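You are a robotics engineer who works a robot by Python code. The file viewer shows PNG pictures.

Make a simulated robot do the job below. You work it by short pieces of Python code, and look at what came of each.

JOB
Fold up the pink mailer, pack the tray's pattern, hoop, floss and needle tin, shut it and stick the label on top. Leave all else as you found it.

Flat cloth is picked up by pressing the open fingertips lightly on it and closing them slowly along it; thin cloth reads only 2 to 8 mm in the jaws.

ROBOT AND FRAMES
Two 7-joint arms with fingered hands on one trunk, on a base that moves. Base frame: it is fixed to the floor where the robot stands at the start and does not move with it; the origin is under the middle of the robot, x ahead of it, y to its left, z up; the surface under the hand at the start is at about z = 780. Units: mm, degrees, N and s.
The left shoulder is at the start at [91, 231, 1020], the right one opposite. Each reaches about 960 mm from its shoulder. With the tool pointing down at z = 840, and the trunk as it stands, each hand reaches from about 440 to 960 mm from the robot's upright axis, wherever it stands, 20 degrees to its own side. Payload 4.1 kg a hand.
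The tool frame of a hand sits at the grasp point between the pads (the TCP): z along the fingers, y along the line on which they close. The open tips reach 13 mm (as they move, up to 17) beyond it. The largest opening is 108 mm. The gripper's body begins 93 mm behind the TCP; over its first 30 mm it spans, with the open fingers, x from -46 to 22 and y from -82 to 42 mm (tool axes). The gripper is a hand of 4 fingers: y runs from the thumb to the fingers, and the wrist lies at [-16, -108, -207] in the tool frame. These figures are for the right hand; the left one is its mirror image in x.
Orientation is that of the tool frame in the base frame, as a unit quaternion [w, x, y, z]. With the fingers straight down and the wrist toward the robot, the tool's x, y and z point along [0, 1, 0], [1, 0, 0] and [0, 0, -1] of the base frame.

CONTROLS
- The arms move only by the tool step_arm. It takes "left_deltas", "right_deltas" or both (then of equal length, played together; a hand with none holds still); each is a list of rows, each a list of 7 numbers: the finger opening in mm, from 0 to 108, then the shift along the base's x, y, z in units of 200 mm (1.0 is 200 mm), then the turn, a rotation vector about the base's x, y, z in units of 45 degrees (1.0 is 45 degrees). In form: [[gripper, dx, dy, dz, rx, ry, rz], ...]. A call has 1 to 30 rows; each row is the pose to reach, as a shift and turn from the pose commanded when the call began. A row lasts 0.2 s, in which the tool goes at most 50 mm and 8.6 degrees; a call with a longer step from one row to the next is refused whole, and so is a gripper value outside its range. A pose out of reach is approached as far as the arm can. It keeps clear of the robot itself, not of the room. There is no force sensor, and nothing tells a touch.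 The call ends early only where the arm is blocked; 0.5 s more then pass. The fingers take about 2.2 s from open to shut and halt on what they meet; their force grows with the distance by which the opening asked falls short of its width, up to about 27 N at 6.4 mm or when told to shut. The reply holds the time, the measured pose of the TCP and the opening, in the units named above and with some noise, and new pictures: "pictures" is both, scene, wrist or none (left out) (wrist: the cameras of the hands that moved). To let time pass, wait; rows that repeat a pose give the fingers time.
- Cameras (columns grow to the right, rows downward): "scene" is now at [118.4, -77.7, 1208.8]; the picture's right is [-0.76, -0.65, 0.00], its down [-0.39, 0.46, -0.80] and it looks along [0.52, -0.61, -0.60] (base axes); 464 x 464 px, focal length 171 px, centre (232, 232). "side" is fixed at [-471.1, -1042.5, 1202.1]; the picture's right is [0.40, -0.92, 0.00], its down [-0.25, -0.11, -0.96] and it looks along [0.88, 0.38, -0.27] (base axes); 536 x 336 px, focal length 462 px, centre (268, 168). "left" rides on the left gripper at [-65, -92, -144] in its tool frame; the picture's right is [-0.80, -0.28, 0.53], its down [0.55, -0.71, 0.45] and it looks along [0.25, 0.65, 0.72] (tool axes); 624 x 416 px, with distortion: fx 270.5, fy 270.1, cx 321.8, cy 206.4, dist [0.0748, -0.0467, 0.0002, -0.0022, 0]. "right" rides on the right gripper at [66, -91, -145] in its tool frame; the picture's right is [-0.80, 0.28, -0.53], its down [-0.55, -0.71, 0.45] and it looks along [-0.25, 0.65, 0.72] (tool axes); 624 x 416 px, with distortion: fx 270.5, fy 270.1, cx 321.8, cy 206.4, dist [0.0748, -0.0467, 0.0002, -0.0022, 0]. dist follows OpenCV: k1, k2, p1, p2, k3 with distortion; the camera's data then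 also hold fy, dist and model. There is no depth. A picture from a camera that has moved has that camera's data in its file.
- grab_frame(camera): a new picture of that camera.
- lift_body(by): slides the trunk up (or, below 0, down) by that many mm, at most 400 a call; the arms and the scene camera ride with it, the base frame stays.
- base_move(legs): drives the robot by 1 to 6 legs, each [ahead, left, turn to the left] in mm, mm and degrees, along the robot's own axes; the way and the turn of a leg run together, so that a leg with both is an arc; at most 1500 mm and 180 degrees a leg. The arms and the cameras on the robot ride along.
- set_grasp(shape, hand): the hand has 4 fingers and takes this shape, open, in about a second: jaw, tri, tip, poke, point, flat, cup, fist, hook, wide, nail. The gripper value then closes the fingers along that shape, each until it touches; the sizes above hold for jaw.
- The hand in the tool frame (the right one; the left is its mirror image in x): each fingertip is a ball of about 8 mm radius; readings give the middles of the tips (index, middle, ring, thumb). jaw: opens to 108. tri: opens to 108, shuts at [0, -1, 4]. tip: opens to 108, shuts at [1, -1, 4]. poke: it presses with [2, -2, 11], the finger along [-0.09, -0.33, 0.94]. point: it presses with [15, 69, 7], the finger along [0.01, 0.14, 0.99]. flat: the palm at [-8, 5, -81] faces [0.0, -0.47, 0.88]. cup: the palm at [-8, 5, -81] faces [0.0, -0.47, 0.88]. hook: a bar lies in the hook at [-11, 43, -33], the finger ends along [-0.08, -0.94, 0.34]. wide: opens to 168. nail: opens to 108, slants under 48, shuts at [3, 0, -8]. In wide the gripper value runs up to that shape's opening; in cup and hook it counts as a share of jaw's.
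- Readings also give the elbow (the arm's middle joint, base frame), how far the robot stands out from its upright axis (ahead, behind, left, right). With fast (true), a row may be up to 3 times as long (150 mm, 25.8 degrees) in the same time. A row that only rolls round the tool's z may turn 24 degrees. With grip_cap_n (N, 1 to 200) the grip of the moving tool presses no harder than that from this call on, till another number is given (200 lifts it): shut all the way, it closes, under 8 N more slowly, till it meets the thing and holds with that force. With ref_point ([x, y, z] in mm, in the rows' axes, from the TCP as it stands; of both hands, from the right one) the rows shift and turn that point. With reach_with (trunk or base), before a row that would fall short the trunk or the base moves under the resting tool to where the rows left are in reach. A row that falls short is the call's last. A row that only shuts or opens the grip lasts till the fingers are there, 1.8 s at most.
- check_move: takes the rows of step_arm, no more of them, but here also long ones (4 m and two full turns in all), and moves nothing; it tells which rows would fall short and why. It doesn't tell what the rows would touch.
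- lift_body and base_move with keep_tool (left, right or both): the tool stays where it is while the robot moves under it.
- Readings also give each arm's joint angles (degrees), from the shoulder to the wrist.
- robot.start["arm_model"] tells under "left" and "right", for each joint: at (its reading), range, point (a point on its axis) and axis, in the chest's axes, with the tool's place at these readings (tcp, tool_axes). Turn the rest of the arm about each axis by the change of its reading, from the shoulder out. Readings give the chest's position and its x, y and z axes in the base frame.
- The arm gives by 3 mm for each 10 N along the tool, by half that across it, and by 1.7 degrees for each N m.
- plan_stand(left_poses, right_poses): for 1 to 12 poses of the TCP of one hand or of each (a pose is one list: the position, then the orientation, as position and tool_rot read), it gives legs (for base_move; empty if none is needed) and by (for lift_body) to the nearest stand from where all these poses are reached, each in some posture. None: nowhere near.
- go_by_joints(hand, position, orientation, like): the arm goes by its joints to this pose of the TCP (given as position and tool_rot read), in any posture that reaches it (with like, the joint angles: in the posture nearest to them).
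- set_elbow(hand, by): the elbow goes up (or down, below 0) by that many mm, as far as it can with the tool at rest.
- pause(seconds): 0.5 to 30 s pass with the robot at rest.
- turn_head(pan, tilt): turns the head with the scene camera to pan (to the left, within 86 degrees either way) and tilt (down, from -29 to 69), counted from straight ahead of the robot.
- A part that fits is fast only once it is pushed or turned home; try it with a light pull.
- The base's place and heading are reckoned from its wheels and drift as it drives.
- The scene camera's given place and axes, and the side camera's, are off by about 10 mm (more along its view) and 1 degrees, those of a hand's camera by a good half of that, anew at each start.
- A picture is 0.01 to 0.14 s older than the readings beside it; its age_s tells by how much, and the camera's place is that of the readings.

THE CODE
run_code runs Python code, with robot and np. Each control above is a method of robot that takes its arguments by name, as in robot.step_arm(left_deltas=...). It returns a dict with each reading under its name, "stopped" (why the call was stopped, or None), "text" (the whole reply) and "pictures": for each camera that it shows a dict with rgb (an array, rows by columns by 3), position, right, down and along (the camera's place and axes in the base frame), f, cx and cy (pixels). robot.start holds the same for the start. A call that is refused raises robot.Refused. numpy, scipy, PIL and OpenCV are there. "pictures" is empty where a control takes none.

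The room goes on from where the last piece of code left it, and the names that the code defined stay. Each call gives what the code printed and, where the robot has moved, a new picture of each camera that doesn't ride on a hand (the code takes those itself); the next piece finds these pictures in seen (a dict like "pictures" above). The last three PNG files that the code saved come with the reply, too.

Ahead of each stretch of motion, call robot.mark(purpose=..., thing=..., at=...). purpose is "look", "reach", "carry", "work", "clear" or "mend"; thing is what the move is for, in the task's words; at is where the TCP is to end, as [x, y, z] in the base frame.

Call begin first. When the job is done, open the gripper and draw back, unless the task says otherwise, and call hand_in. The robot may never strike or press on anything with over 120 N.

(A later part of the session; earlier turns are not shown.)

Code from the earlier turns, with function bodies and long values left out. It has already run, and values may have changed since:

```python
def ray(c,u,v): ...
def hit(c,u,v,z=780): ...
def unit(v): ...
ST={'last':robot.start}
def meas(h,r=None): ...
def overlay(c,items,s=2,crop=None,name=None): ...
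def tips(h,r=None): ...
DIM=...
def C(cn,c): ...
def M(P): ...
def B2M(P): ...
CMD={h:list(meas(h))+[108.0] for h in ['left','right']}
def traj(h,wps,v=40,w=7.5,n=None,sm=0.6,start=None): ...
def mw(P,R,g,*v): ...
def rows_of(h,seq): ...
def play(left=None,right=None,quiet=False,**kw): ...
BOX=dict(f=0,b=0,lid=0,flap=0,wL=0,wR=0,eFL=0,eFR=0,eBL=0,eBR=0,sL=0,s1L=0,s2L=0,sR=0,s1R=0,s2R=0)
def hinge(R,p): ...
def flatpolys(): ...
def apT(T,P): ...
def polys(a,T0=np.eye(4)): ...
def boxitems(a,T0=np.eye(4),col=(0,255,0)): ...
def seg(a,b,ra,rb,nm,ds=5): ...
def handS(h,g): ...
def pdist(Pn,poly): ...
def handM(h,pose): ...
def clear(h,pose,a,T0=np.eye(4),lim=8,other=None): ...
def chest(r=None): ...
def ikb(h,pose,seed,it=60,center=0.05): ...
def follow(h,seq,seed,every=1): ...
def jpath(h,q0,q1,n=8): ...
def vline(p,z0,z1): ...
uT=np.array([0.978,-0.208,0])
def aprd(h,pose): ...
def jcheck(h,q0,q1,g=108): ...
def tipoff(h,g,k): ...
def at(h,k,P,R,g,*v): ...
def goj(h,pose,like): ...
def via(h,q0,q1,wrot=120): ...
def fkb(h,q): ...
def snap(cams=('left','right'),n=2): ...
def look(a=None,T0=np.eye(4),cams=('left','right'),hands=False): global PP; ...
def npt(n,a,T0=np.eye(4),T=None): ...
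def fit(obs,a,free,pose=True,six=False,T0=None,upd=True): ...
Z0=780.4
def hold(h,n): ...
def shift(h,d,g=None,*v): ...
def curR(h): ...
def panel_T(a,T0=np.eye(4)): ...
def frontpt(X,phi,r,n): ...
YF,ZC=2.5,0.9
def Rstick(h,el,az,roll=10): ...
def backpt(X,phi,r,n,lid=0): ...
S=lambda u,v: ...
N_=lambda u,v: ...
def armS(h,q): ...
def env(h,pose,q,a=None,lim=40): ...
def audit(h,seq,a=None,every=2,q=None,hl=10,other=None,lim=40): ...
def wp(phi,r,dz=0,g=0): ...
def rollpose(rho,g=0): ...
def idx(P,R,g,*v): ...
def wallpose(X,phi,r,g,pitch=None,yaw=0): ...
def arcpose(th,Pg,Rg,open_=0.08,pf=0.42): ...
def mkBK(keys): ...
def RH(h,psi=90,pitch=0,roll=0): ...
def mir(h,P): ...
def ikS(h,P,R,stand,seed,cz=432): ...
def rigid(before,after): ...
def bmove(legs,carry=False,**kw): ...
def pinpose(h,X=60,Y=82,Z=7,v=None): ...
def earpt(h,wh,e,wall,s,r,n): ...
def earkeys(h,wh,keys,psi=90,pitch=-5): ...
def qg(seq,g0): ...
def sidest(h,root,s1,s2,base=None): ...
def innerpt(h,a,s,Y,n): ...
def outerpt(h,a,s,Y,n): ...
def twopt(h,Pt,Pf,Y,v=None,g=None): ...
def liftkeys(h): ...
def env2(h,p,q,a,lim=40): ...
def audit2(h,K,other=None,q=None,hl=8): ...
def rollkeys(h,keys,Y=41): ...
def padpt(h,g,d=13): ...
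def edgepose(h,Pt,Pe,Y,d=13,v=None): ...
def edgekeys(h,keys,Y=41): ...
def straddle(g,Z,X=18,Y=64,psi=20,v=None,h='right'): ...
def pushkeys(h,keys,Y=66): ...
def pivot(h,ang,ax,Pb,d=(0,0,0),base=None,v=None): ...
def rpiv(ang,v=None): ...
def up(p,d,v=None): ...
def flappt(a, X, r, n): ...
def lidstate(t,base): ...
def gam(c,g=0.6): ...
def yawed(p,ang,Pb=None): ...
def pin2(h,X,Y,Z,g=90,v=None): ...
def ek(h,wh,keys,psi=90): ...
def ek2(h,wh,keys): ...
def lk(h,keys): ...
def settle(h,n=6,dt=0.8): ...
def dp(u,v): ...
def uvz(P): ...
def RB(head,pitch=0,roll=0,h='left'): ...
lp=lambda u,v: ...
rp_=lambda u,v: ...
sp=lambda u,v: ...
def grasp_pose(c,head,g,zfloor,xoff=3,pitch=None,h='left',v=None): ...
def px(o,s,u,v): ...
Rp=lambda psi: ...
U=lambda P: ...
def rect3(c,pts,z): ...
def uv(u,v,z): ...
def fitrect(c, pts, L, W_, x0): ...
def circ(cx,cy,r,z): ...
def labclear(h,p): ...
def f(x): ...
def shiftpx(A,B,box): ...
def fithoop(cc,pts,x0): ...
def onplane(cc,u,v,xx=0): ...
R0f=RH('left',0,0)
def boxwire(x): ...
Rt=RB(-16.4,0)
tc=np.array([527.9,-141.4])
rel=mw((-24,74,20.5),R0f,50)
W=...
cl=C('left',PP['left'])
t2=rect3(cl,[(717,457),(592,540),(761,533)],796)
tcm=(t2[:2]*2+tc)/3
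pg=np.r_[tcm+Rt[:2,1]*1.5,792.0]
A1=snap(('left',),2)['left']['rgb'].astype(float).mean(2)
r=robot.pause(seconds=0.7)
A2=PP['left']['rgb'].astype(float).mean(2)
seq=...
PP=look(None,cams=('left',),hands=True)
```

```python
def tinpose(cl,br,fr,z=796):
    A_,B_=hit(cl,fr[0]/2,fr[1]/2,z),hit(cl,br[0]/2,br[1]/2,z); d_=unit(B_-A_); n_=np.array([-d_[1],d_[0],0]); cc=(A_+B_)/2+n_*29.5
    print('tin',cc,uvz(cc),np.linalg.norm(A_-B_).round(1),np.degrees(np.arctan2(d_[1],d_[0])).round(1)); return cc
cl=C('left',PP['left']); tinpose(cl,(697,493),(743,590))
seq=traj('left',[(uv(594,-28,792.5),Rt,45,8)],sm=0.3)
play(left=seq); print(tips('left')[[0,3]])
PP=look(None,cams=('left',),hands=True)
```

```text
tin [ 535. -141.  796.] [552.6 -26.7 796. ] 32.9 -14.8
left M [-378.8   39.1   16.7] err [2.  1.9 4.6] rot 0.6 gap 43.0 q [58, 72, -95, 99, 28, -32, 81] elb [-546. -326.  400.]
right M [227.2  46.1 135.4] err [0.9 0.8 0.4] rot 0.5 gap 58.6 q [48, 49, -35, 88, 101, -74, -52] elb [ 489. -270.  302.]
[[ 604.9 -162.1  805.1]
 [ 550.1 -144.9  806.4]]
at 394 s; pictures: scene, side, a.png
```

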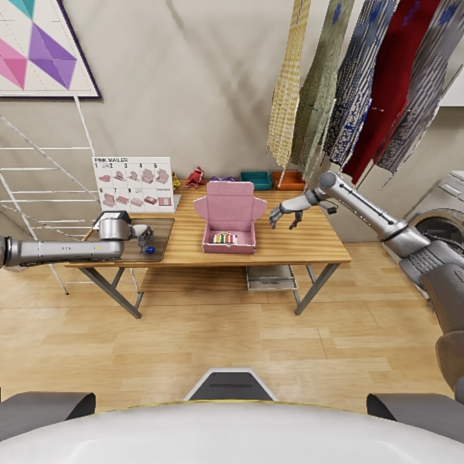

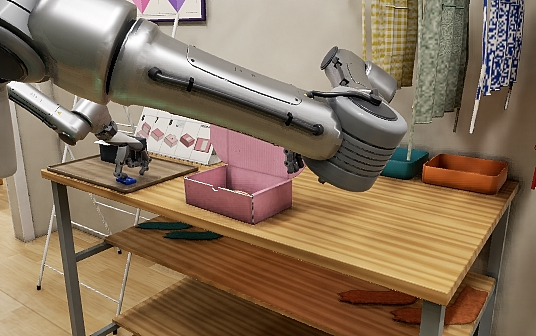

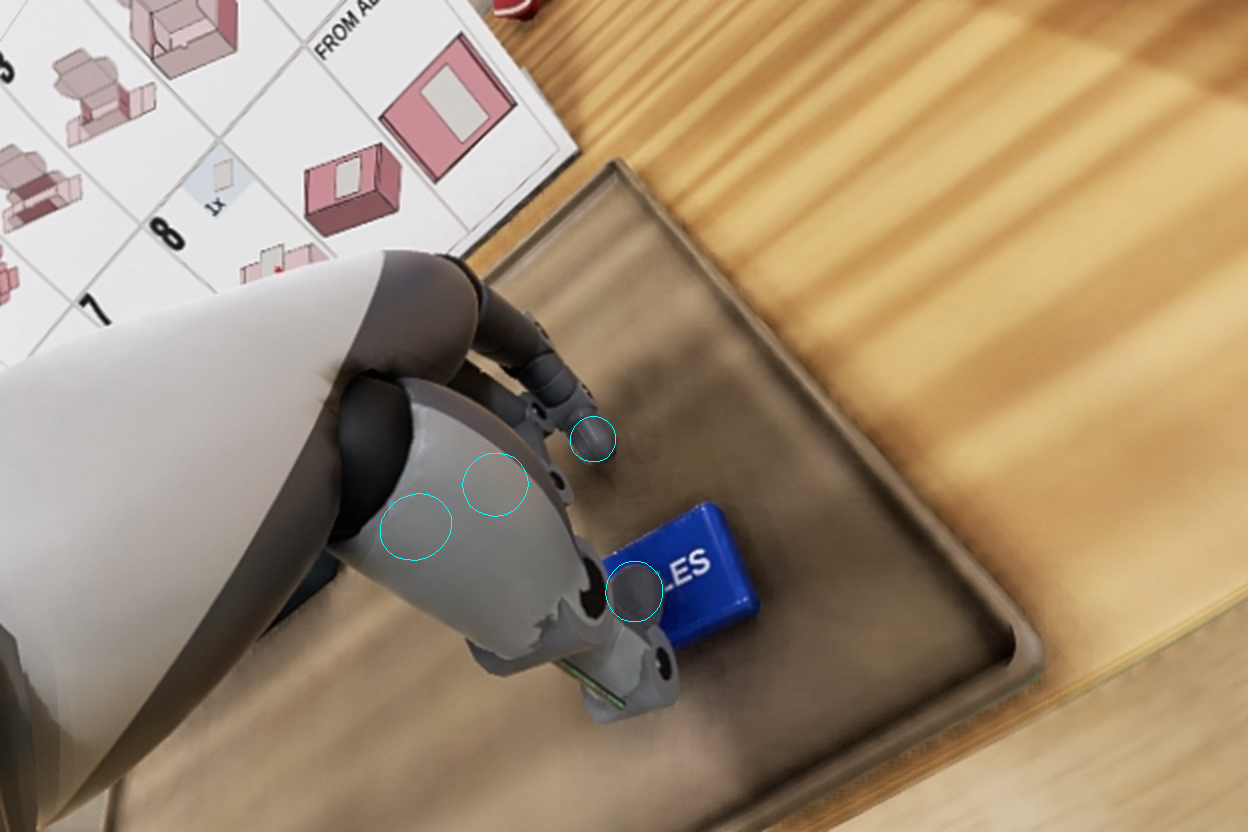

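```python
cl=C('left',PP['left']); t3=tinpose(cl,(711,499),(757,595))
print([uvz(hit(cl,u/2,v/2,796)) for u,v in [(711,499),(757,595),(607,556)]])
robot.mark(purpose='reach',thing='needle tin',at=[round(t3[0]),round(t3[1]),787])
Rt=RB(-14.5,0)
pg=np.r_[t3[:2]-Rt[:2,0]*0.5,786.6]
play(left=traj('left',[(uv(593,-28,801),Rt,46,10),(np.r_[pg[:2],803],Rt,46,10),(np.r_[pg[:2],794],Rt,46,8),(pg,Rt,46,5)],sm=0.4)[:0]+[(p,R_,45) for p,R_,g in traj('left',[(uv(593,-28,801),Rt,46,10),(np.r_[pg[:2],803],Rt,46,10),(np.r_[pg[:2],794],Rt,46,8),(pg,Rt,46,5)],sm=0.4)]); print(tips('left')[[0,3]])
PP=look(None,cams=('left',),hands=True)
overlay(C('side',PP['side']),[],16,(80,135,160,200),'b.png')
```

```text
tin [ 552.  -144.6  796. ] [570.  -26.6 796. ] 31.4 -15.4
[array([583.9, -57. , 796. ]), array([552.6, -55.2, 796. ]), array([589.2, -17.7, 796. ])]
left M [-381.    13.8    6.7] err [-0.2  0.6  0.5] rot 0.5 gap 46.2 q [54, 73, -94, 103, 22, -34, 87] elb [-554. -342.  397.]
right M [225.6  46.2 135.7] err [-0.6  0.9  0.7] rot 0.5 gap 58.6 q [48, 50, -35, 88, 101, -74, -52] elb [ 490. -270.  300.]
[[ 581.1 -153.   795.3]
 [ 522.3 -135.9  796.4]]
at 396 s; pictures: scene, side, a.png, b.png
```

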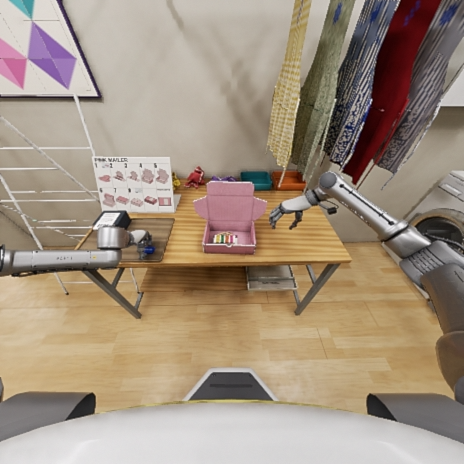

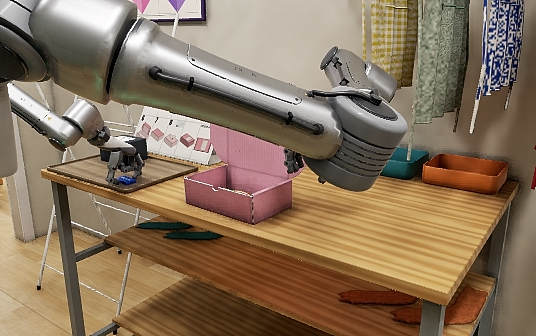

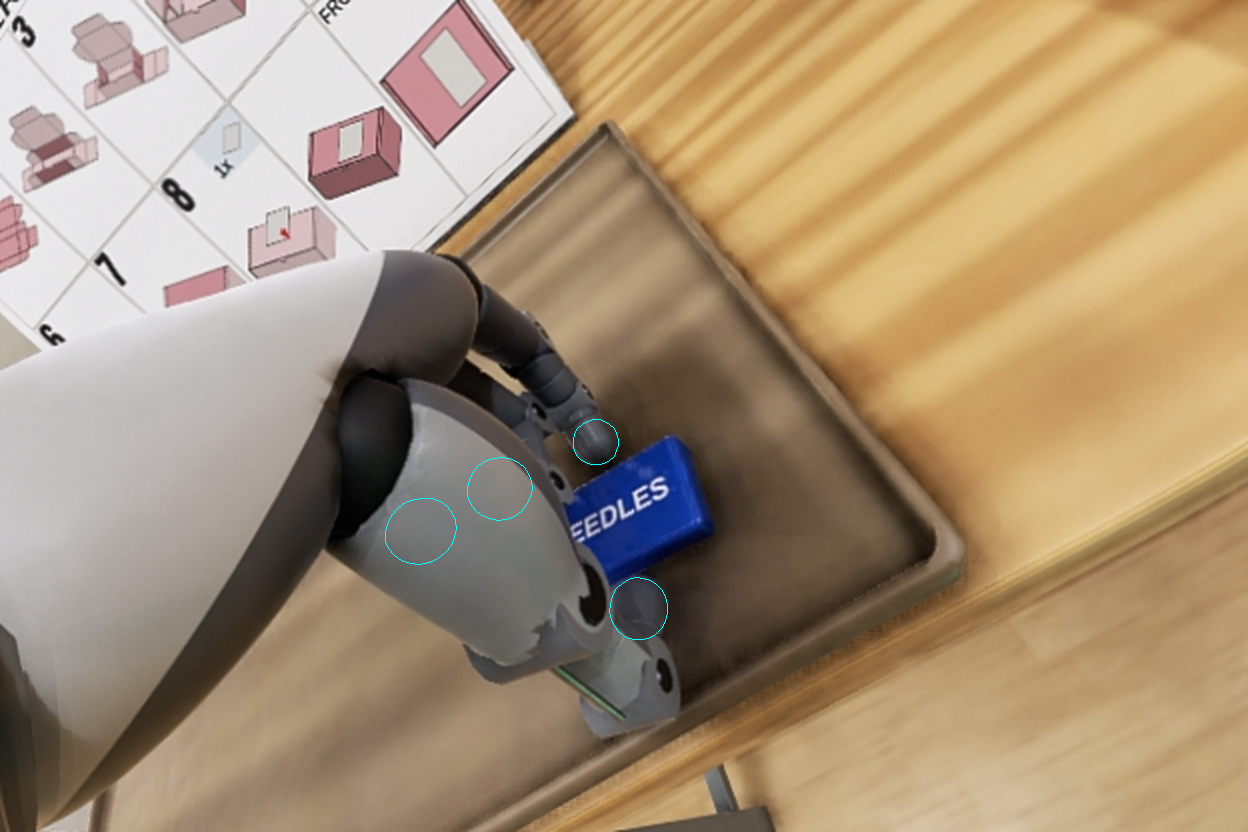

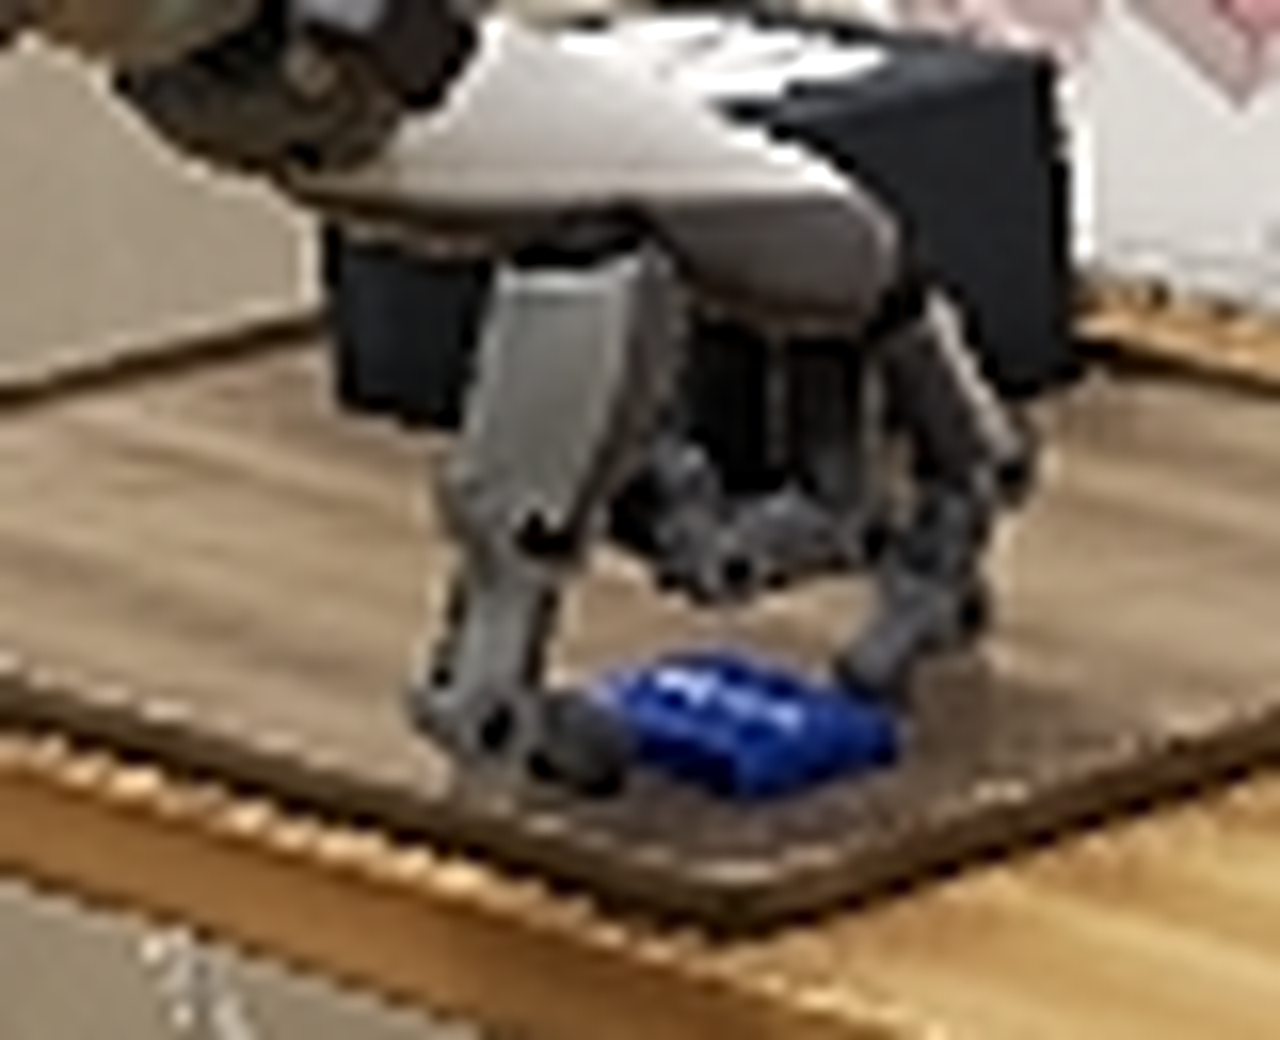

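```python
cl=C('left',PP['left']); t4=tinpose(cl,(674,432),(713,527)); p_,R_=meas('left'); off=(t4-p_)@R_; print(off)
pg=np.r_[pg[:2]+Rt[:2,0]*np.clip(off[0]-0.3,-4,4)+Rt[:2,1]*np.clip(off[1],-3,3),785.6]
play(left=[(pg,Rt,45),(pg,Rt,0)],grip_cap_n=5); print(ST['last']['left_fingertips'],tips('left')[[0,3]])
robot.mark(purpose='carry',thing='needle tin',at=M((68,74,8)).round().tolist())
play(left=[(pg+[0,0,z],Rt,0) for z in (0,0,3,10,18)]); print(ST['last']['left_fingertips'],tips('left')[[0,3]])
A1=snap(('left',),2)['left']['rgb'].astype(float).mean(2)
r=robot.pause(seconds=0.7); ST['last']=r; print(r['left_finger_gap'],r['left_fingertips'])
PP=look(None,cams=('left',),hands=True); A2=PP['left']['rgb'].astype(float).mean(2)
try: print(shiftpx(A1,A2,(300,232,342,268)))
except Exception as e: print(e)
overlay(C('side',PP['side']),[],16,(80,135,160,200),'b.png')
```

```text
tin [ 549.4 -142.8  796. ] [567.  -25.4 796. ] 35.5 -15.9
[ 1.6 -3.6 -8.9]
left M [-383.6   10.4    6.1] err [-1.5  0.1  0.9] rot 0.4 gap 32.9 q [54, 73, -93, 103, 21, -34, 87] elb [-555. -344.  395.]
right M [225.7  46.3 135.6] err [-0.5  0.9  0.6] rot 0.5 gap 58.6 q [48, 50, -35, 88, 101, -74, -52] elb [ 490. -270.  300.]
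[[-1.2, 22.5, -7.9], [9.5, -4.2, -57.9], [26.7, -6.7, -63.2], [-1.0, -24.3, -9.0]] [[ 571.3 -148.5  794.4]
 [ 526.  -136.7  795.5]]
left M [-381.     8.4   22.1] err [ 1.1 -1.8 -1.1] rot 0.5 gap 32.4 q [56, 75, -94, 105, 23, -35, 86] elb [-558. -345.  406.]
right M [225.6  46.2 135.6] err [-0.6  0.9  0.6] rot 0.5 gap 58.6 q [48, 50, -35, 88, 101, -74, -52] elb [ 490. -270.  300.]
[[-1.2, 22.5, -7.9], [8.0, -2.9, -62.0], [26.8, -5.9, -70.1], [-1.0, -24.3, -9.0]] [[ 568.8 -150.5  810.3]
 [ 523.5 -138.9  811.5]]
32.4 [[-1.2, 22.5, -7.9], [8.0, -2.9, -62.0], [26.8, -5.9, -70.1], [-1.0, -24.3, -9.0]]
[0. 0.]
at 400 s; pictures: scene, side, a.png, b.png
```

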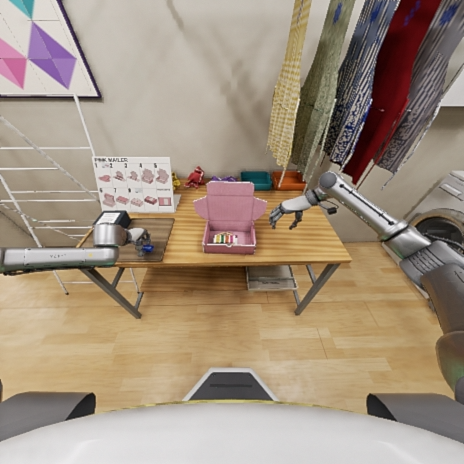

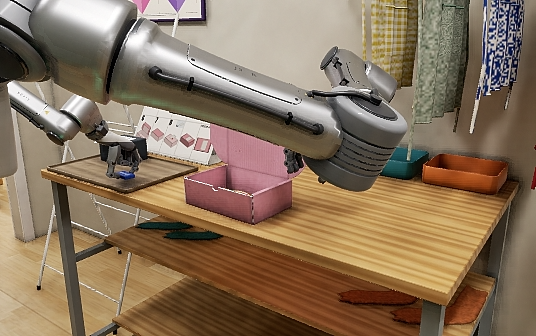

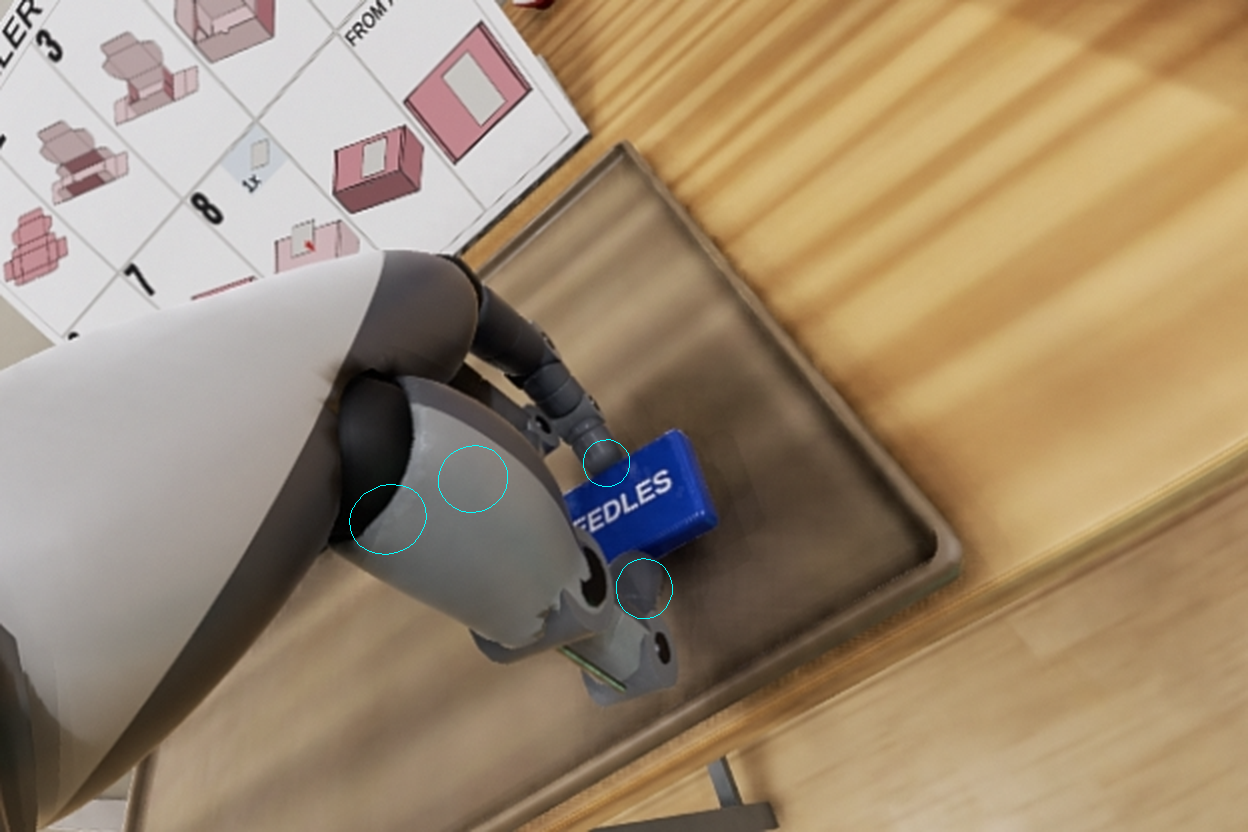

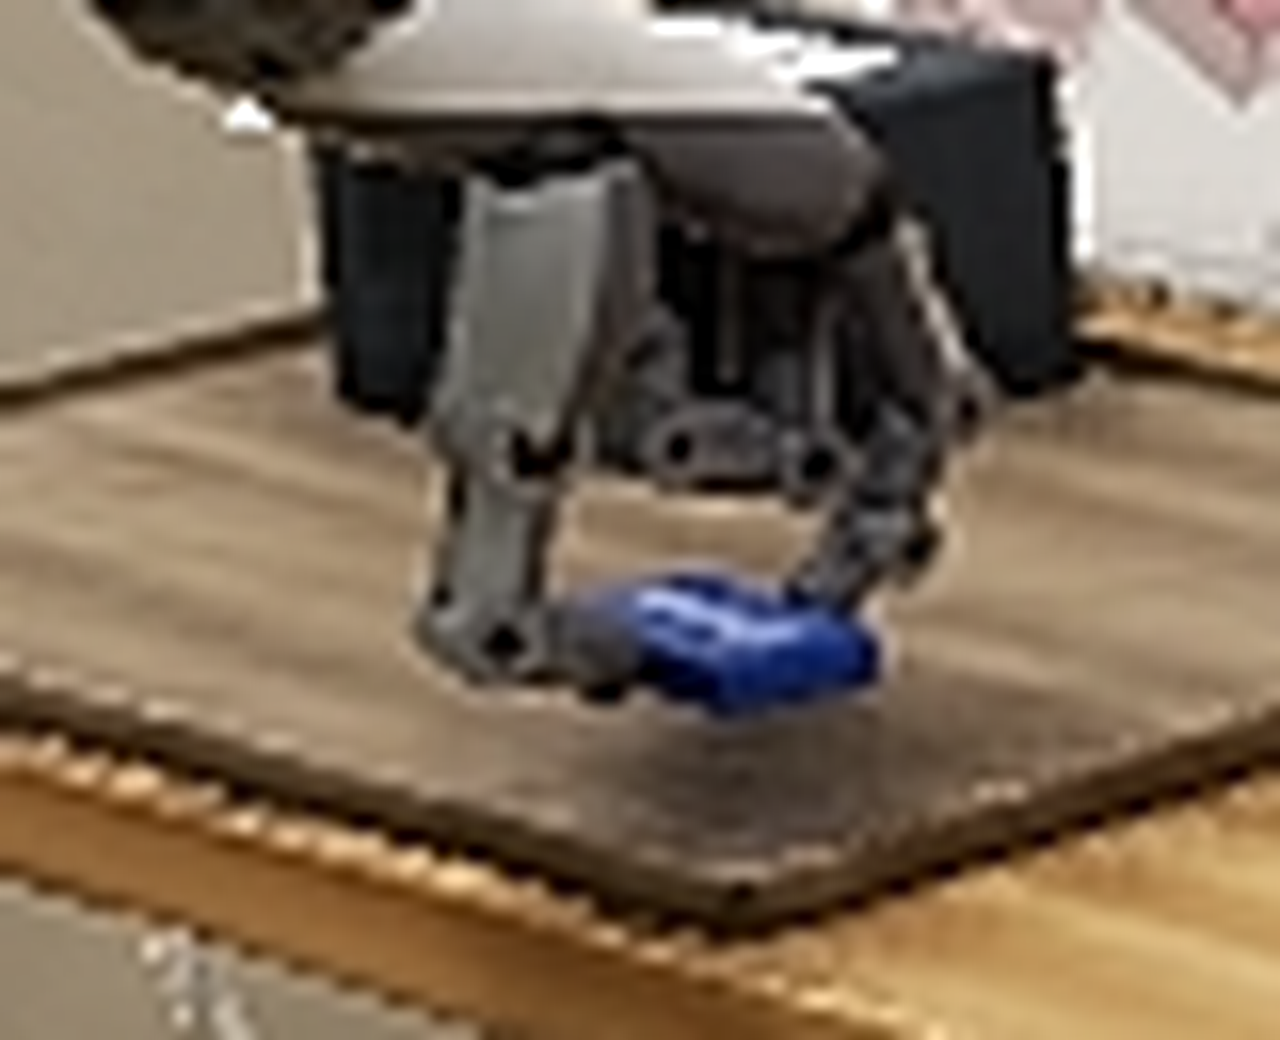

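```python
R0f=RH('left',0,0)
W=[(uv(570,-50,845),Rt,0,22),mw((-250,40,102),R0f,0,36),mw((-60,62,106),R0f,0,42),mw((40,70,102),R0f,0,36),mw((67,76,88),R0f,0,24),mw((67.5,78,56),R0f,0,22),mw((67.5,78,18),R0f,0,17),mw((67.5,78,4.5),R0f,0,6)]
seq=traj('left',W,sm=0.9); print(len(seq))
mind=min(min([v for k,v in clear('left',(p,R_,60),BOX,lim=60,other=CMD['right']).items() if k.startswith('OTHER')]+[60]) for p,R_,g in seq[8:]); print('other',mind)
assert mind>5
play(left=seq)
print(ST['last']['left_fingertips'],B2M(tips('left')))
PP=look(BOX,cams=('left','right'))
```

```text
22
other 30.6
left M [66.4 77.7  3.9] err [-1.1 -0.3 -0.6] rot 0.5 gap 31.0 q [72, 19, -96, 81, 35, -64, 99] elb [-243. -171.  326.]
right M [227.2  45.8 134.6] err [ 0.9  0.5 -0.4] rot 0.3 gap 58.6 q [48, 50, -35, 89, 101, -74, -51] elb [ 489. -272.  302.]
[[-2.7, 22.6, -7.4], [8.0, -2.9, -62.0], [26.8, -5.9, -70.1], [-1.0, -24.3, -9.0]] [[ 69.  100.3  11.2]
 [ 58.8  74.9  66. ]
 [ 40.1  71.8  74.2]
 [ 67.6  53.4  12.9]]
at 405 s; pictures: scene, side, a.png, b.png
```

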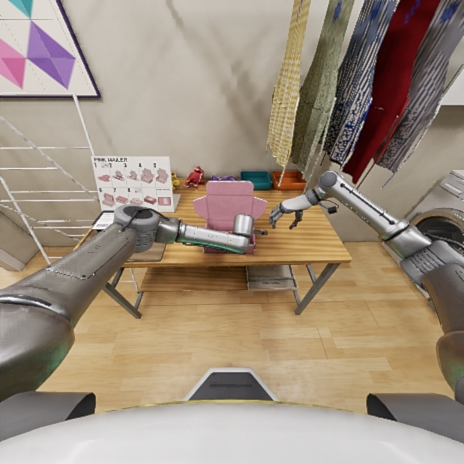

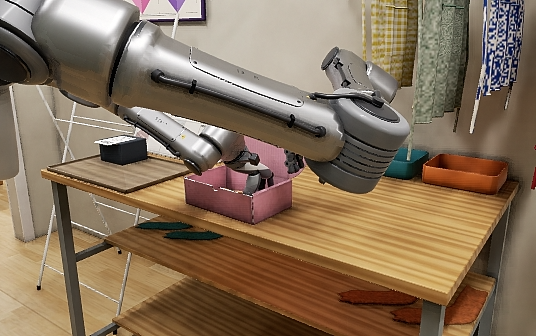

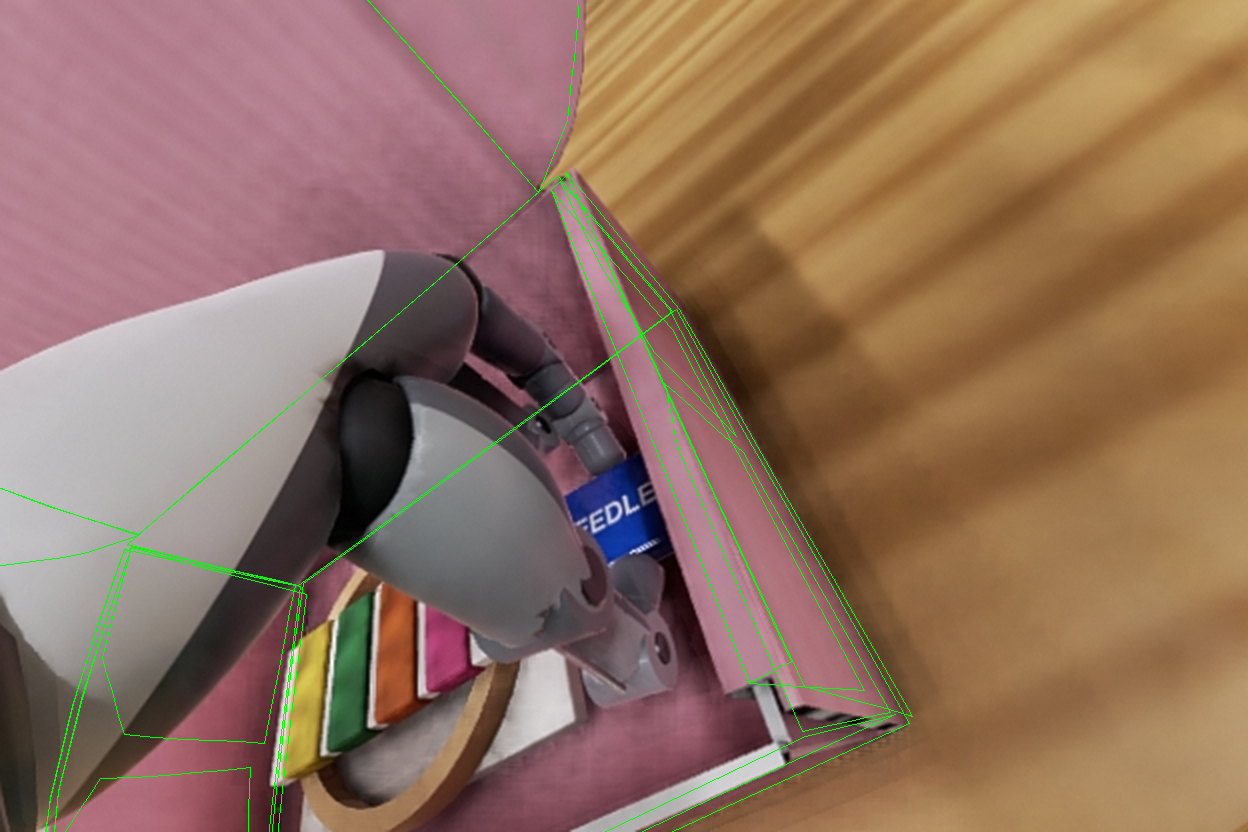

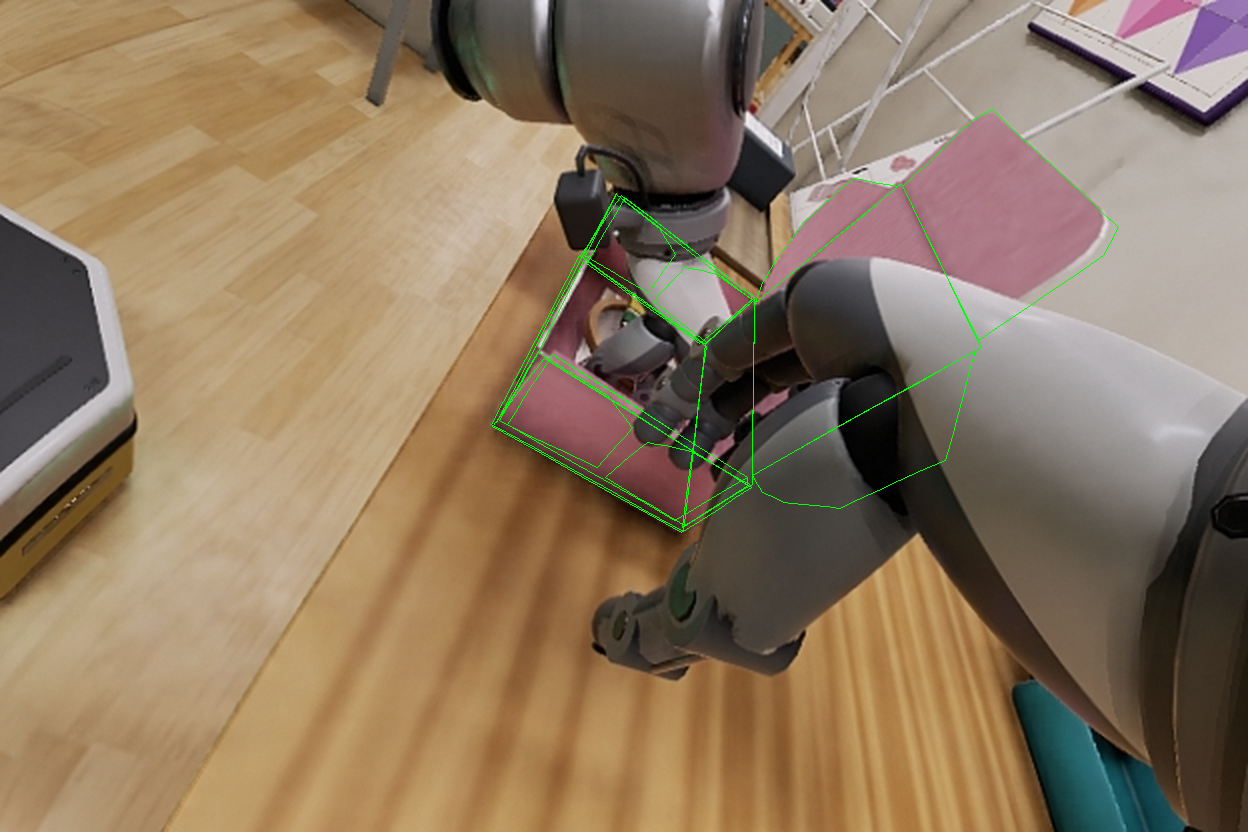

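```python
cr=C('right',PP['right']); pr,Rr=meas('right')
overlay(cr,[('ball',t,(0,255,255),8) for t in tips('right')],8,(305,130,430,245),'a.png')
print(YF,ZC)
```

```text
2.5 0.9
at 405 s; pictures: a.png
```

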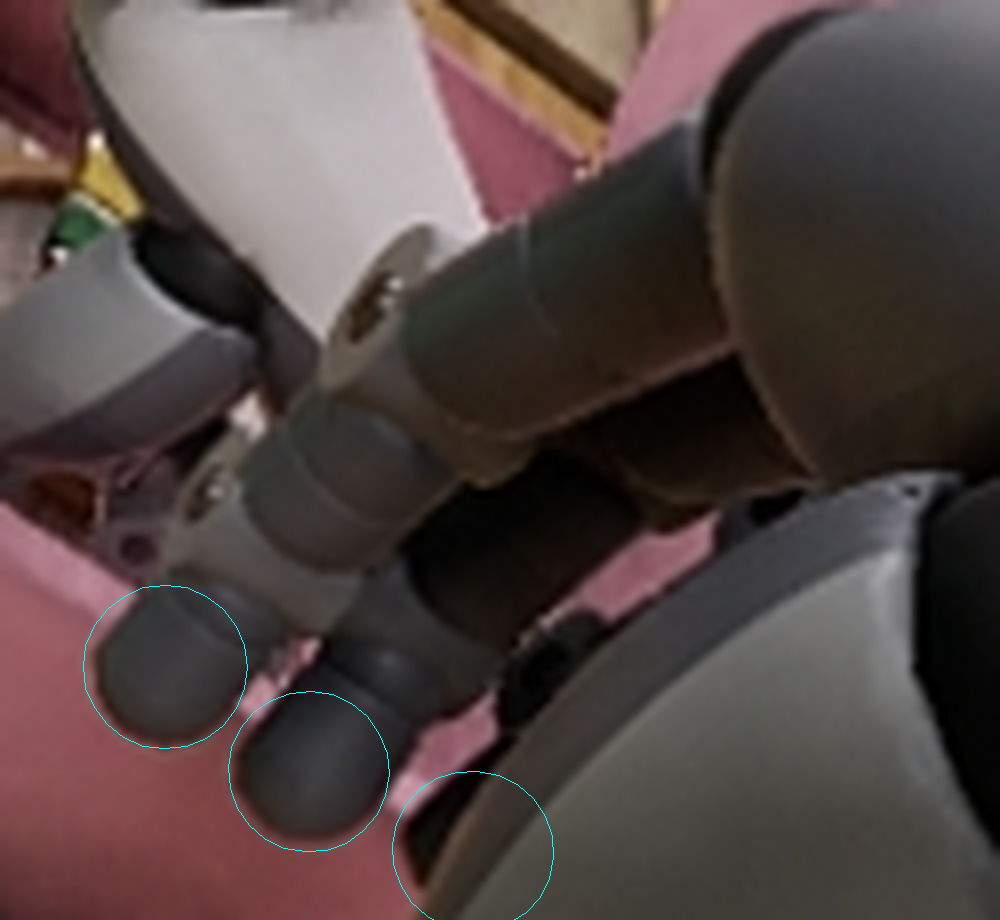

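```python
def onpl(cc,p_,R_,u,v,xx):
    d=ray(cc,u,v); o_=np.asarray(cc['position']); t=(xx-(o_-p_)@R_[:,0])/(d@R_[:,0]); return ((o_+d*t-p_)@R_).round(1)
pr=np.array(PP['right']['position']); pr,Rr=meas('right')
for xx in (16,17,18,19): print(xx,'DIP',onpl(cr,pr,Rr,305+207/8,130+497/8,xx),'PIP',onpl(cr,pr,Rr,305+372/8,130+308/8,xx+1))
print(flatpolys()['wR'].round(1))
print(handS('right',60)[0][[i for i,n in enumerate(handS('right',60)[1]) if n=='index']].round(1))
```

```text
16 DIP [ 16.   46.5 -10.1] PIP [ 17.   53.  -34.5]
17 DIP [ 17.   43.6 -12.9] PIP [ 18.   49.9 -36.8]
18 DIP [ 18.   40.8 -15.6] PIP [ 19.   46.9 -39.1]
19 DIP [ 19.   38.  -18.3] PIP [ 20.   43.9 -41.4]
[[103.9 219.9   0.8]
 [123.9 229.9   0.8]
 [141.9 246.9   0.8]
 [164.9 282.3   0.8]
 [164.9 334.6   0.8]
 [103.9 360.2   0.8]]
[[ 12.   35.  -80.   10. ]
 [ 11.7  35.8 -74.6  10. ]
 [ 11.5  36.5 -69.1  10. ]
 [ 11.2  37.2 -63.7  10. ]
 [ 10.9  38.  -58.3  10. ]
 [ 10.6  38.8 -52.8  10. ]
 [ 10.4  39.5 -47.4  10. ]
 [ 10.1  40.2 -42.   10. ]
 [  9.8  41.  -36.6  10. ]
 [  9.8  41.  -36.6  10. ]
 [  9.6  40.6 -31.3   9.8]
 [  9.4  40.2 -26.    9.6]
 [  9.2  39.9 -20.7   9.4]
 [  9.   39.5 -15.4   9.2]
 [  8.8  39.1 -10.1   9. ]
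 [  8.8  39.1 -10.1   9. ]
 [  8.9  38.6  -4.7   8.7]
 [  8.9  38.    0.7   8.3]
 [  9.   37.4   6.1   8. ]]
at 405 s; pictures: none, as the robot has not moved
```

```python
Y1=DIM['D']+DIM['H']+.5; LX=DIM['lx']-1
def wingpt(a,S_,r,w,d):
    s=1 if S_=='R' else -1
    return apT(panel_T(a)['w'+S_],np.array([s*(LX+w),Y1+r,-d]))
def lidpt(a,X,r,d): return apT(panel_T(a)['lid'],np.array([X,Y1+r,-d]))
TIPJ={'index':lambda g:np.array([8.8,8+g*0.5,4.0]),'middle':lambda g:np.array([-10,8+g*0.5,4.0]),'thumb':lambda g:np.array([1-g*0.085,-9-g*0.49,2.5])}
def tj(h,k,g):
    t=TIPJ[k](g).copy()
    if h=='left': t[0]*=-1
    return t
def atj(h,k,P,R,g,*v): return mw(np.array(P,float)-R@tj(h,k,g),R,g,*v)
AX=np.array([-0.03,-0.23,0.97]); PSI,PIT,GW=22,58,60
def wingpose(h,a,rt=104,gap=0,v=None,psi=PSI,pit=PIT):
    S_='R' if h=='right' else 'L'; s=1 if h=='right' else -1; R=RH(h,psi,pit)
    ax=R@(AX*[s,1,1]); hz=unit(ax*[1,1,0]); n=np.array([hz[1],-hz[0],0])*s
    ph=a['w'+S_]
    if ph<=68:
        E=wingpt(a,S_,rt+9,61,0); P=E+(8.4+gap)*n+13*ax
    else:
        E=wingpt(dict(a,**{'w'+S_:68}),S_,rt+9,61,0); P0=E+8.4*n+13*ax
        L=np.linalg.inv(panel_T(dict(a,**{'w'+S_:68}))['w'+S_])@np.r_[P0,1]
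        P=wingpt(a,S_,rt,52-8*np.radians(ph-68),8.2+gap)
    return atj(h,'index',P,R,GW,*([v] if v else []))
KA=[dict(BOX)]+[dict(BOX,wL=p,wR=p,lid=l) for p,l in [(25,-3),(45,-2),(68,0),(85,2),(98,5),(98,20),(98,38),(98,56.5)]]
for h in ('left','right'):
    print(h); q=audit2(h,[(wingpose(h,a_),a_) for a_ in KA],hl=7)
AE=dict(KA[-1],wL=89,wR=89,b=89.5)
for psi in (82,60):
  for X in (0,20):
    audit2('right',[(mw((X,166,48),RH('right',psi,0),80),AE)],hl=7)
```

```text
left
[-187.  148.  145.] 60 [46, 54, -71, 79, -83, -33, 158]  {} {'wL/index': -0.4}
[-181.  128.  147.] 60 [41, 54, -65, 83, -83, -31, 152]  {} {'wL/index': -0.2}
[-170.  108.  148.] 60 [35, 52, -59, 87, -81, -29, 144]  {} {'wL/index': 0.0}
[-149.   91.  147.] 60 [31, 49, -53, 91, -78, -28, 135]  {} {'wL/index': 0.1}
[-134.   83.  145.] 60 [27, 45, -49, 92, -76, -25, 128]  {} {'wL/index': -0.4}
[-123.   78.  142.] 60 [24, 41, -45, 93, -76, -23, 123]  {} {'wL/index': -0.7}
[-123.   53.  125.] 60 [20, 40, -42, 95, -81, -22, 124]  {} {'wL/index': -0.7}
[-123.   31.   96.] 60 [17, 40, -44, 94, -88, -24, 131]  {} {'wL/index': -0.6}
[-123.   19.   61.] 60 [18, 42, -50, 91, -94, -30, 138]  {'tbl/thumb': 19} {'wL/index': -0.5}
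right
[186. 147. 145.] 60 [18, 13, -10, 97, 31, -17, -13]  {} {'wR/index': -0.4}
[181. 128. 147.] 60 [16, 12, -11, 100, 28, -18, -11]  {} {'wR/index': -0.2}
[170. 108. 148.] 60 [13, 10, -11, 104, 24, -19, -9]  {} {'wR/index': 0.0}
[149.  91. 147.] 60 [11, 8, -13, 106, 19, -20, -7]  {} {'wR/index': 0.1}
[134.  83. 145.] 60 [10, 6, -14, 107, 15, -19, -5]  {} {'wR/index': -0.4}
[123.  78. 142.] 60 [10, 5, -15, 106, 12, -19, -3]  {} {'wR/index': -0.7}
[123.  53. 125.] 60 [6, 6, -17, 108, 10, -16, -2]  {} {'wR/index': -0.7}
[123.  31.  96.] 60 [2, 7, -19, 107, 9, -12, -2]  {} {'wR/index': -0.6}
[123.  19.  61.] 60 [0, 7, -20, 104, 9, -6, -2]  {'tbl/thumb': 19} {'wR/index': -0.5}
[  0. 166.  48.] 80 [73, 8, -48, 27, 90, -65, -63] ERR 7 {} {'b/index': 3.1, 'b/thumb': 1.8, 'lid/index': 3.1, 'lid/thumb': 1.8}
[ 20. 166.  48.] 80 [75, 7, -45, 21, 91, -66, -68] ERR 2 {} {'b/index': 3.1, 'b/thumb': 1.8, 'lid/index': 3.1, 'lid/thumb': 1.8}
[  0. 166.  48.] 80 [64, 16, -53, 54, 72, -54, -21]  {} {'b/thumb': -6.9, 'lid/thumb': -10.6}
[ 20. 166.  48.] 80 [63, 19, -52, 56, 72, -55, -22]  {} {'b/thumb': -6.9, 'lid/thumb': -10.6}
at 405 s; pictures: none, as the robot has not moved
```

```python
for psi,roll,g,X in [(72,0,40,25),(72,12,40,25),(72,-12,40,25),(76,12,50,30),(76,-12,50,30)]:
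    R=RH('right',psi,0,roll); Y=185
    while min([v for k,v in clear('right',mw((X,Y,52),R,g),AE,lim=9).items()]+[9])>0.5: Y-=0.5
    print(psi,roll,g,'wrist',(np.array([X,Y,52])+R@np.array([-16,-108,-207])).round(),end=' '); audit2('right',[(mw((X,Y,52),R,g),AE)],hl=5)
GF=44
def flappose(a,d,pit,X=-10,gap=0,psi=0,v=None,g=None):
    return atj('left','thumb',flappt(a,X,d,8.0+gap),RH('left',psi,pit),GF if g is None else g,*([v] if v else []))
KF=[(dict(AE,flap=f,lid=l),d,p) for f,l,d,p in [(6,56.5,54,-18),(30,56.5,52,-10),(55,56.5,49,2),(80,56.5,46,15),(100,56.5,43,27),(104,62,43,33),(103,68,43,39)]]
audit2('left',[(flappose(a_,d,p),a_) for a_,d,p in KF],q=[45,20,-56,88,14,-78,66],hl=9,other=mw((25,168,52),RH('right',72,0,0),40))
for a_,d,p in KF: print('tip',flappt(a_,0,65,0).round(1),'thumb',flappt(a_,0,d,8).round(1))
```

```text
72 0 40 wrist [133. 152. 259.] [ 25. 170.  52.] 40 [67, 15, -49, 43, 83, -60, -45]  {} {'b/thumb': 0.2, 'lid/thumb': 0.2}
72 12 40 wrist [146. 189. 251.] [ 25. 167.  52.] 40 [82, 1, -42, 4, 96, -71, -69] ERR 91 {} {'b/thumb': 0.3, 'lid/thumb': 0.6}
72 -12 40 wrist [119. 116. 258.] [ 25. 175.  52.] 40 [62, 20, -53, 60, 69, -53, -34]  {} {'b/thumb': 0.5, 'lid/thumb': 0.5}
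76 12 50 wrist [149. 196. 251.] [ 30. 165.  52.] 50 [75, 8, -44, 18, 94, -73, -60] ERR 34 {} {'b/index': 4.7, 'b/thumb': 0.2, 'lid/thumb': 1.2}
76 -12 50 wrist [128. 120. 258.] [ 30. 172.  52.] 50 [62, 20, -52, 60, 72, -54, -41]  {} {'b/thumb': 0.1, 'lid/thumb': 0.1}
[ -7.  17. 178.] 44 [64, 28, -55, 101, 52, -100, 73]  {} {'lid/index': 7.5, 'lid/middle': 7.8, 'flap/index': 8.0, 'flap/middle': 8.4, 'flap/thumb': -2.1}
[ -7.  10. 161.] 44 [67, 33, -67, 108, 48, -91, 83]  {} {'lid/index': -6.0, 'lid/middle': -5.6, 'lid/ring': -2.0, 'flap/index': -1.3, 'flap/middle': -0.7, 'flap/ring': 0.0, 'flap/thumb': -2.3}
[ -7.  12. 146.] 44 [67, 35, -76, 113, 33, -87, 92]  {} {'lid/index': -6.7, 'lid/middle': -6.6, 'lid/ring': -7.9, 'flap/index': 4.1, 'flap/middle': 5.2, 'flap/ring': 4.5, 'flap/thumb': -2.2}
[ -7.  21. 135.] 44 [63, 35, -81, 114, 13, -87, 96]  {} {'lid/index': -8.0, 'lid/middle': -8.6, 'lid/ring': -6.6, 'flap/thumb': -2.1}
[ -7.  31. 132.] 44 [57, 33, -81, 111, -5, -87, 97]  {} {'lid/index': -1.9, 'lid/middle': -1.3, 'lid/ring': 0.5, 'flap/thumb': -2.0}
[ -7.  29. 119.] 44 [50, 30, -79, 108, -17, -85, 94]  {} {'lid/index': -1.6, 'lid/middle': -1.0, 'lid/ring': 0.7, 'flap/thumb': -1.9}
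[ -7.  24. 107.] 44 [42, 28, -76, 104, -30, -82, 93]  {} {'f/thumb': 5.9, 'lid/index': -1.6, 'lid/middle': -1.0, 'lid/ring': 0.7, 'flap/thumb': -1.9}
tip [  0.  -26.  183.1] thumb [  0.  -12.6 185. ]
tip [  0.  -33.9 157.3] thumb [  0.  -20.3 164.3]
tip [  0.  -30.1 129.4] thumb [  0.  -18.  142.6]
tip [  0.  -14.9 105.7] thumb [  0.   -7.4 124.9]
tip [ 0.   3.7 92.8] thumb [  0.    5.3 116.2]
tip [ 0.   6.6 77.4] thumb [  0.    4.4 100.7]
tip [ 0.   5.7 62.6] thumb [ 0.   1.5 85.6]
at 405 s; pictures: none, as the robot has not moved
```

```python
robot.mark(purpose='clear',thing='needle tin',at=M((50,55,102)).round().tolist())
rel=mw((67.5,78,4.5),R0f,41)
seq=[rel,rel]+[(p,R_,41) for p,R_,g in traj('left',[mw((66,77,22),R0f,41,14),mw((64,74,66),R0f,41,30),mw((45,52,102),RH('left',0,4),41,34)],start=rel)]
play(left=seq,grip_cap_n=200)
r=robot.set_grasp(shape='jaw',hand='left'); ST['last']=r; CMD['left'][2]=108
PP=look(BOX,cams=('left','right'))
preL,preR=wingpose('left',BOX,gap=10,v=16),wingpose('right',BOX,gap=10,v=16)
sL=traj('left',[mw((-70,35,122),RH('left',8,22),60,42),mw((-190,80,142),RH('left',20,50),60,42),up(preL,(-4,-28,2),30),preL],sm=0.8)
sR=traj('right',[mw((212,85,143),RH('right',35,46),60,30),up(preR,(4,-28,2),24),preR],sm=0.8,n=len(sL))
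sL=[(p,R_,60) for p,R_,g in sL]
print(len(sL)); 
audit2('left',[(s,BOX) for s in sL[::3]+[sL[-1]]],hl=9); audit2('right',[(s,BOX) for s in sR[::3]+[sR[-1]]],hl=9)
fullL=sL[1::2]+[sL[-1]]+[wingpose('left',a_) for a_ in KA]; fullR=sR[1::2]+[sR[-1]]+[wingpose('right',a_) for a_ in KA]
print(robot.check_move(left_deltas=rows_of('left',fullL),right_deltas=rows_of('right',fullR))['text'][:700])
```

```text
left M [ 45.8  50.7 103.9] err [ 0.8 -1.3  1.9] rot 0.5 gap 41.1 q [78, 29, -93, 101, 35, -75, 104] elb [-295. -162.  386.]
right M [227.3  45.9 134.5] err [ 1.1  0.6 -0.5] rot 0.3 gap 58.6 q [48, 50, -35, 89, 101, -74, -51] elb [ 489. -272.  302.]
14
[ 34.  50. 104.] 60 [74, 30, -90, 101, 30, -76, 101]  {} {}
[-35.  40. 116.] 60 [66, 41, -88, 112, 11, -74, 99]  {} {}
[-114.   52.  129.] 60 [52, 53, -82, 113, -16, -57, 101]  {} {}
[-187.   91.  143.] 60 [31, 54, -56, 94, -61, -26, 124]  {} {}
[-197.  145.  146.] 60 [37, 51, -54, 79, -95, -23, 159]  {} {'wL/index': 8.4}
[-196.  152.  145.] 60 [40, 52, -59, 78, -92, -26, 160]  {} {}
[225.  47. 135.] 60 [46, 50, -34, 89, 101, -71, -51]  {} {}
[221.  61. 138.] 60 [35, 51, -28, 99, 94, -52, -41]  {} {}
[216.  75. 141.] 60 [25, 48, -26, 106, 73, -30, -21]  {} {}
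[207.  99. 145.] 60 [16, 30, -19, 105, 36, -20, 0]  {} {}
[197. 143. 146.] 60 [18, 17, -14, 96, 25, -13, -3]  {} {'wR/index': 8.4}
[196. 150. 145.] 60 [19, 17, -14, 95, 25, -13, -2]  {} {}
every row is in reach
left fingertips at the last pose, as now bent (base frame): [[519.0, -423.0, 890.0], [529.0, -408.0, 889.0], [536.0, -391.0, 886.0], [475.0, -373.0, 790.0]]
right fingertips at the last pose, as now bent (base frame): [[458.0, -625.0, 871.0], [460.0, -644.0, 871.0], [460.0, -662.0, 874.0], [419.0, -644.0, 808.0]]
at 409 s; pictures: scene, side, a.png, b.png
```

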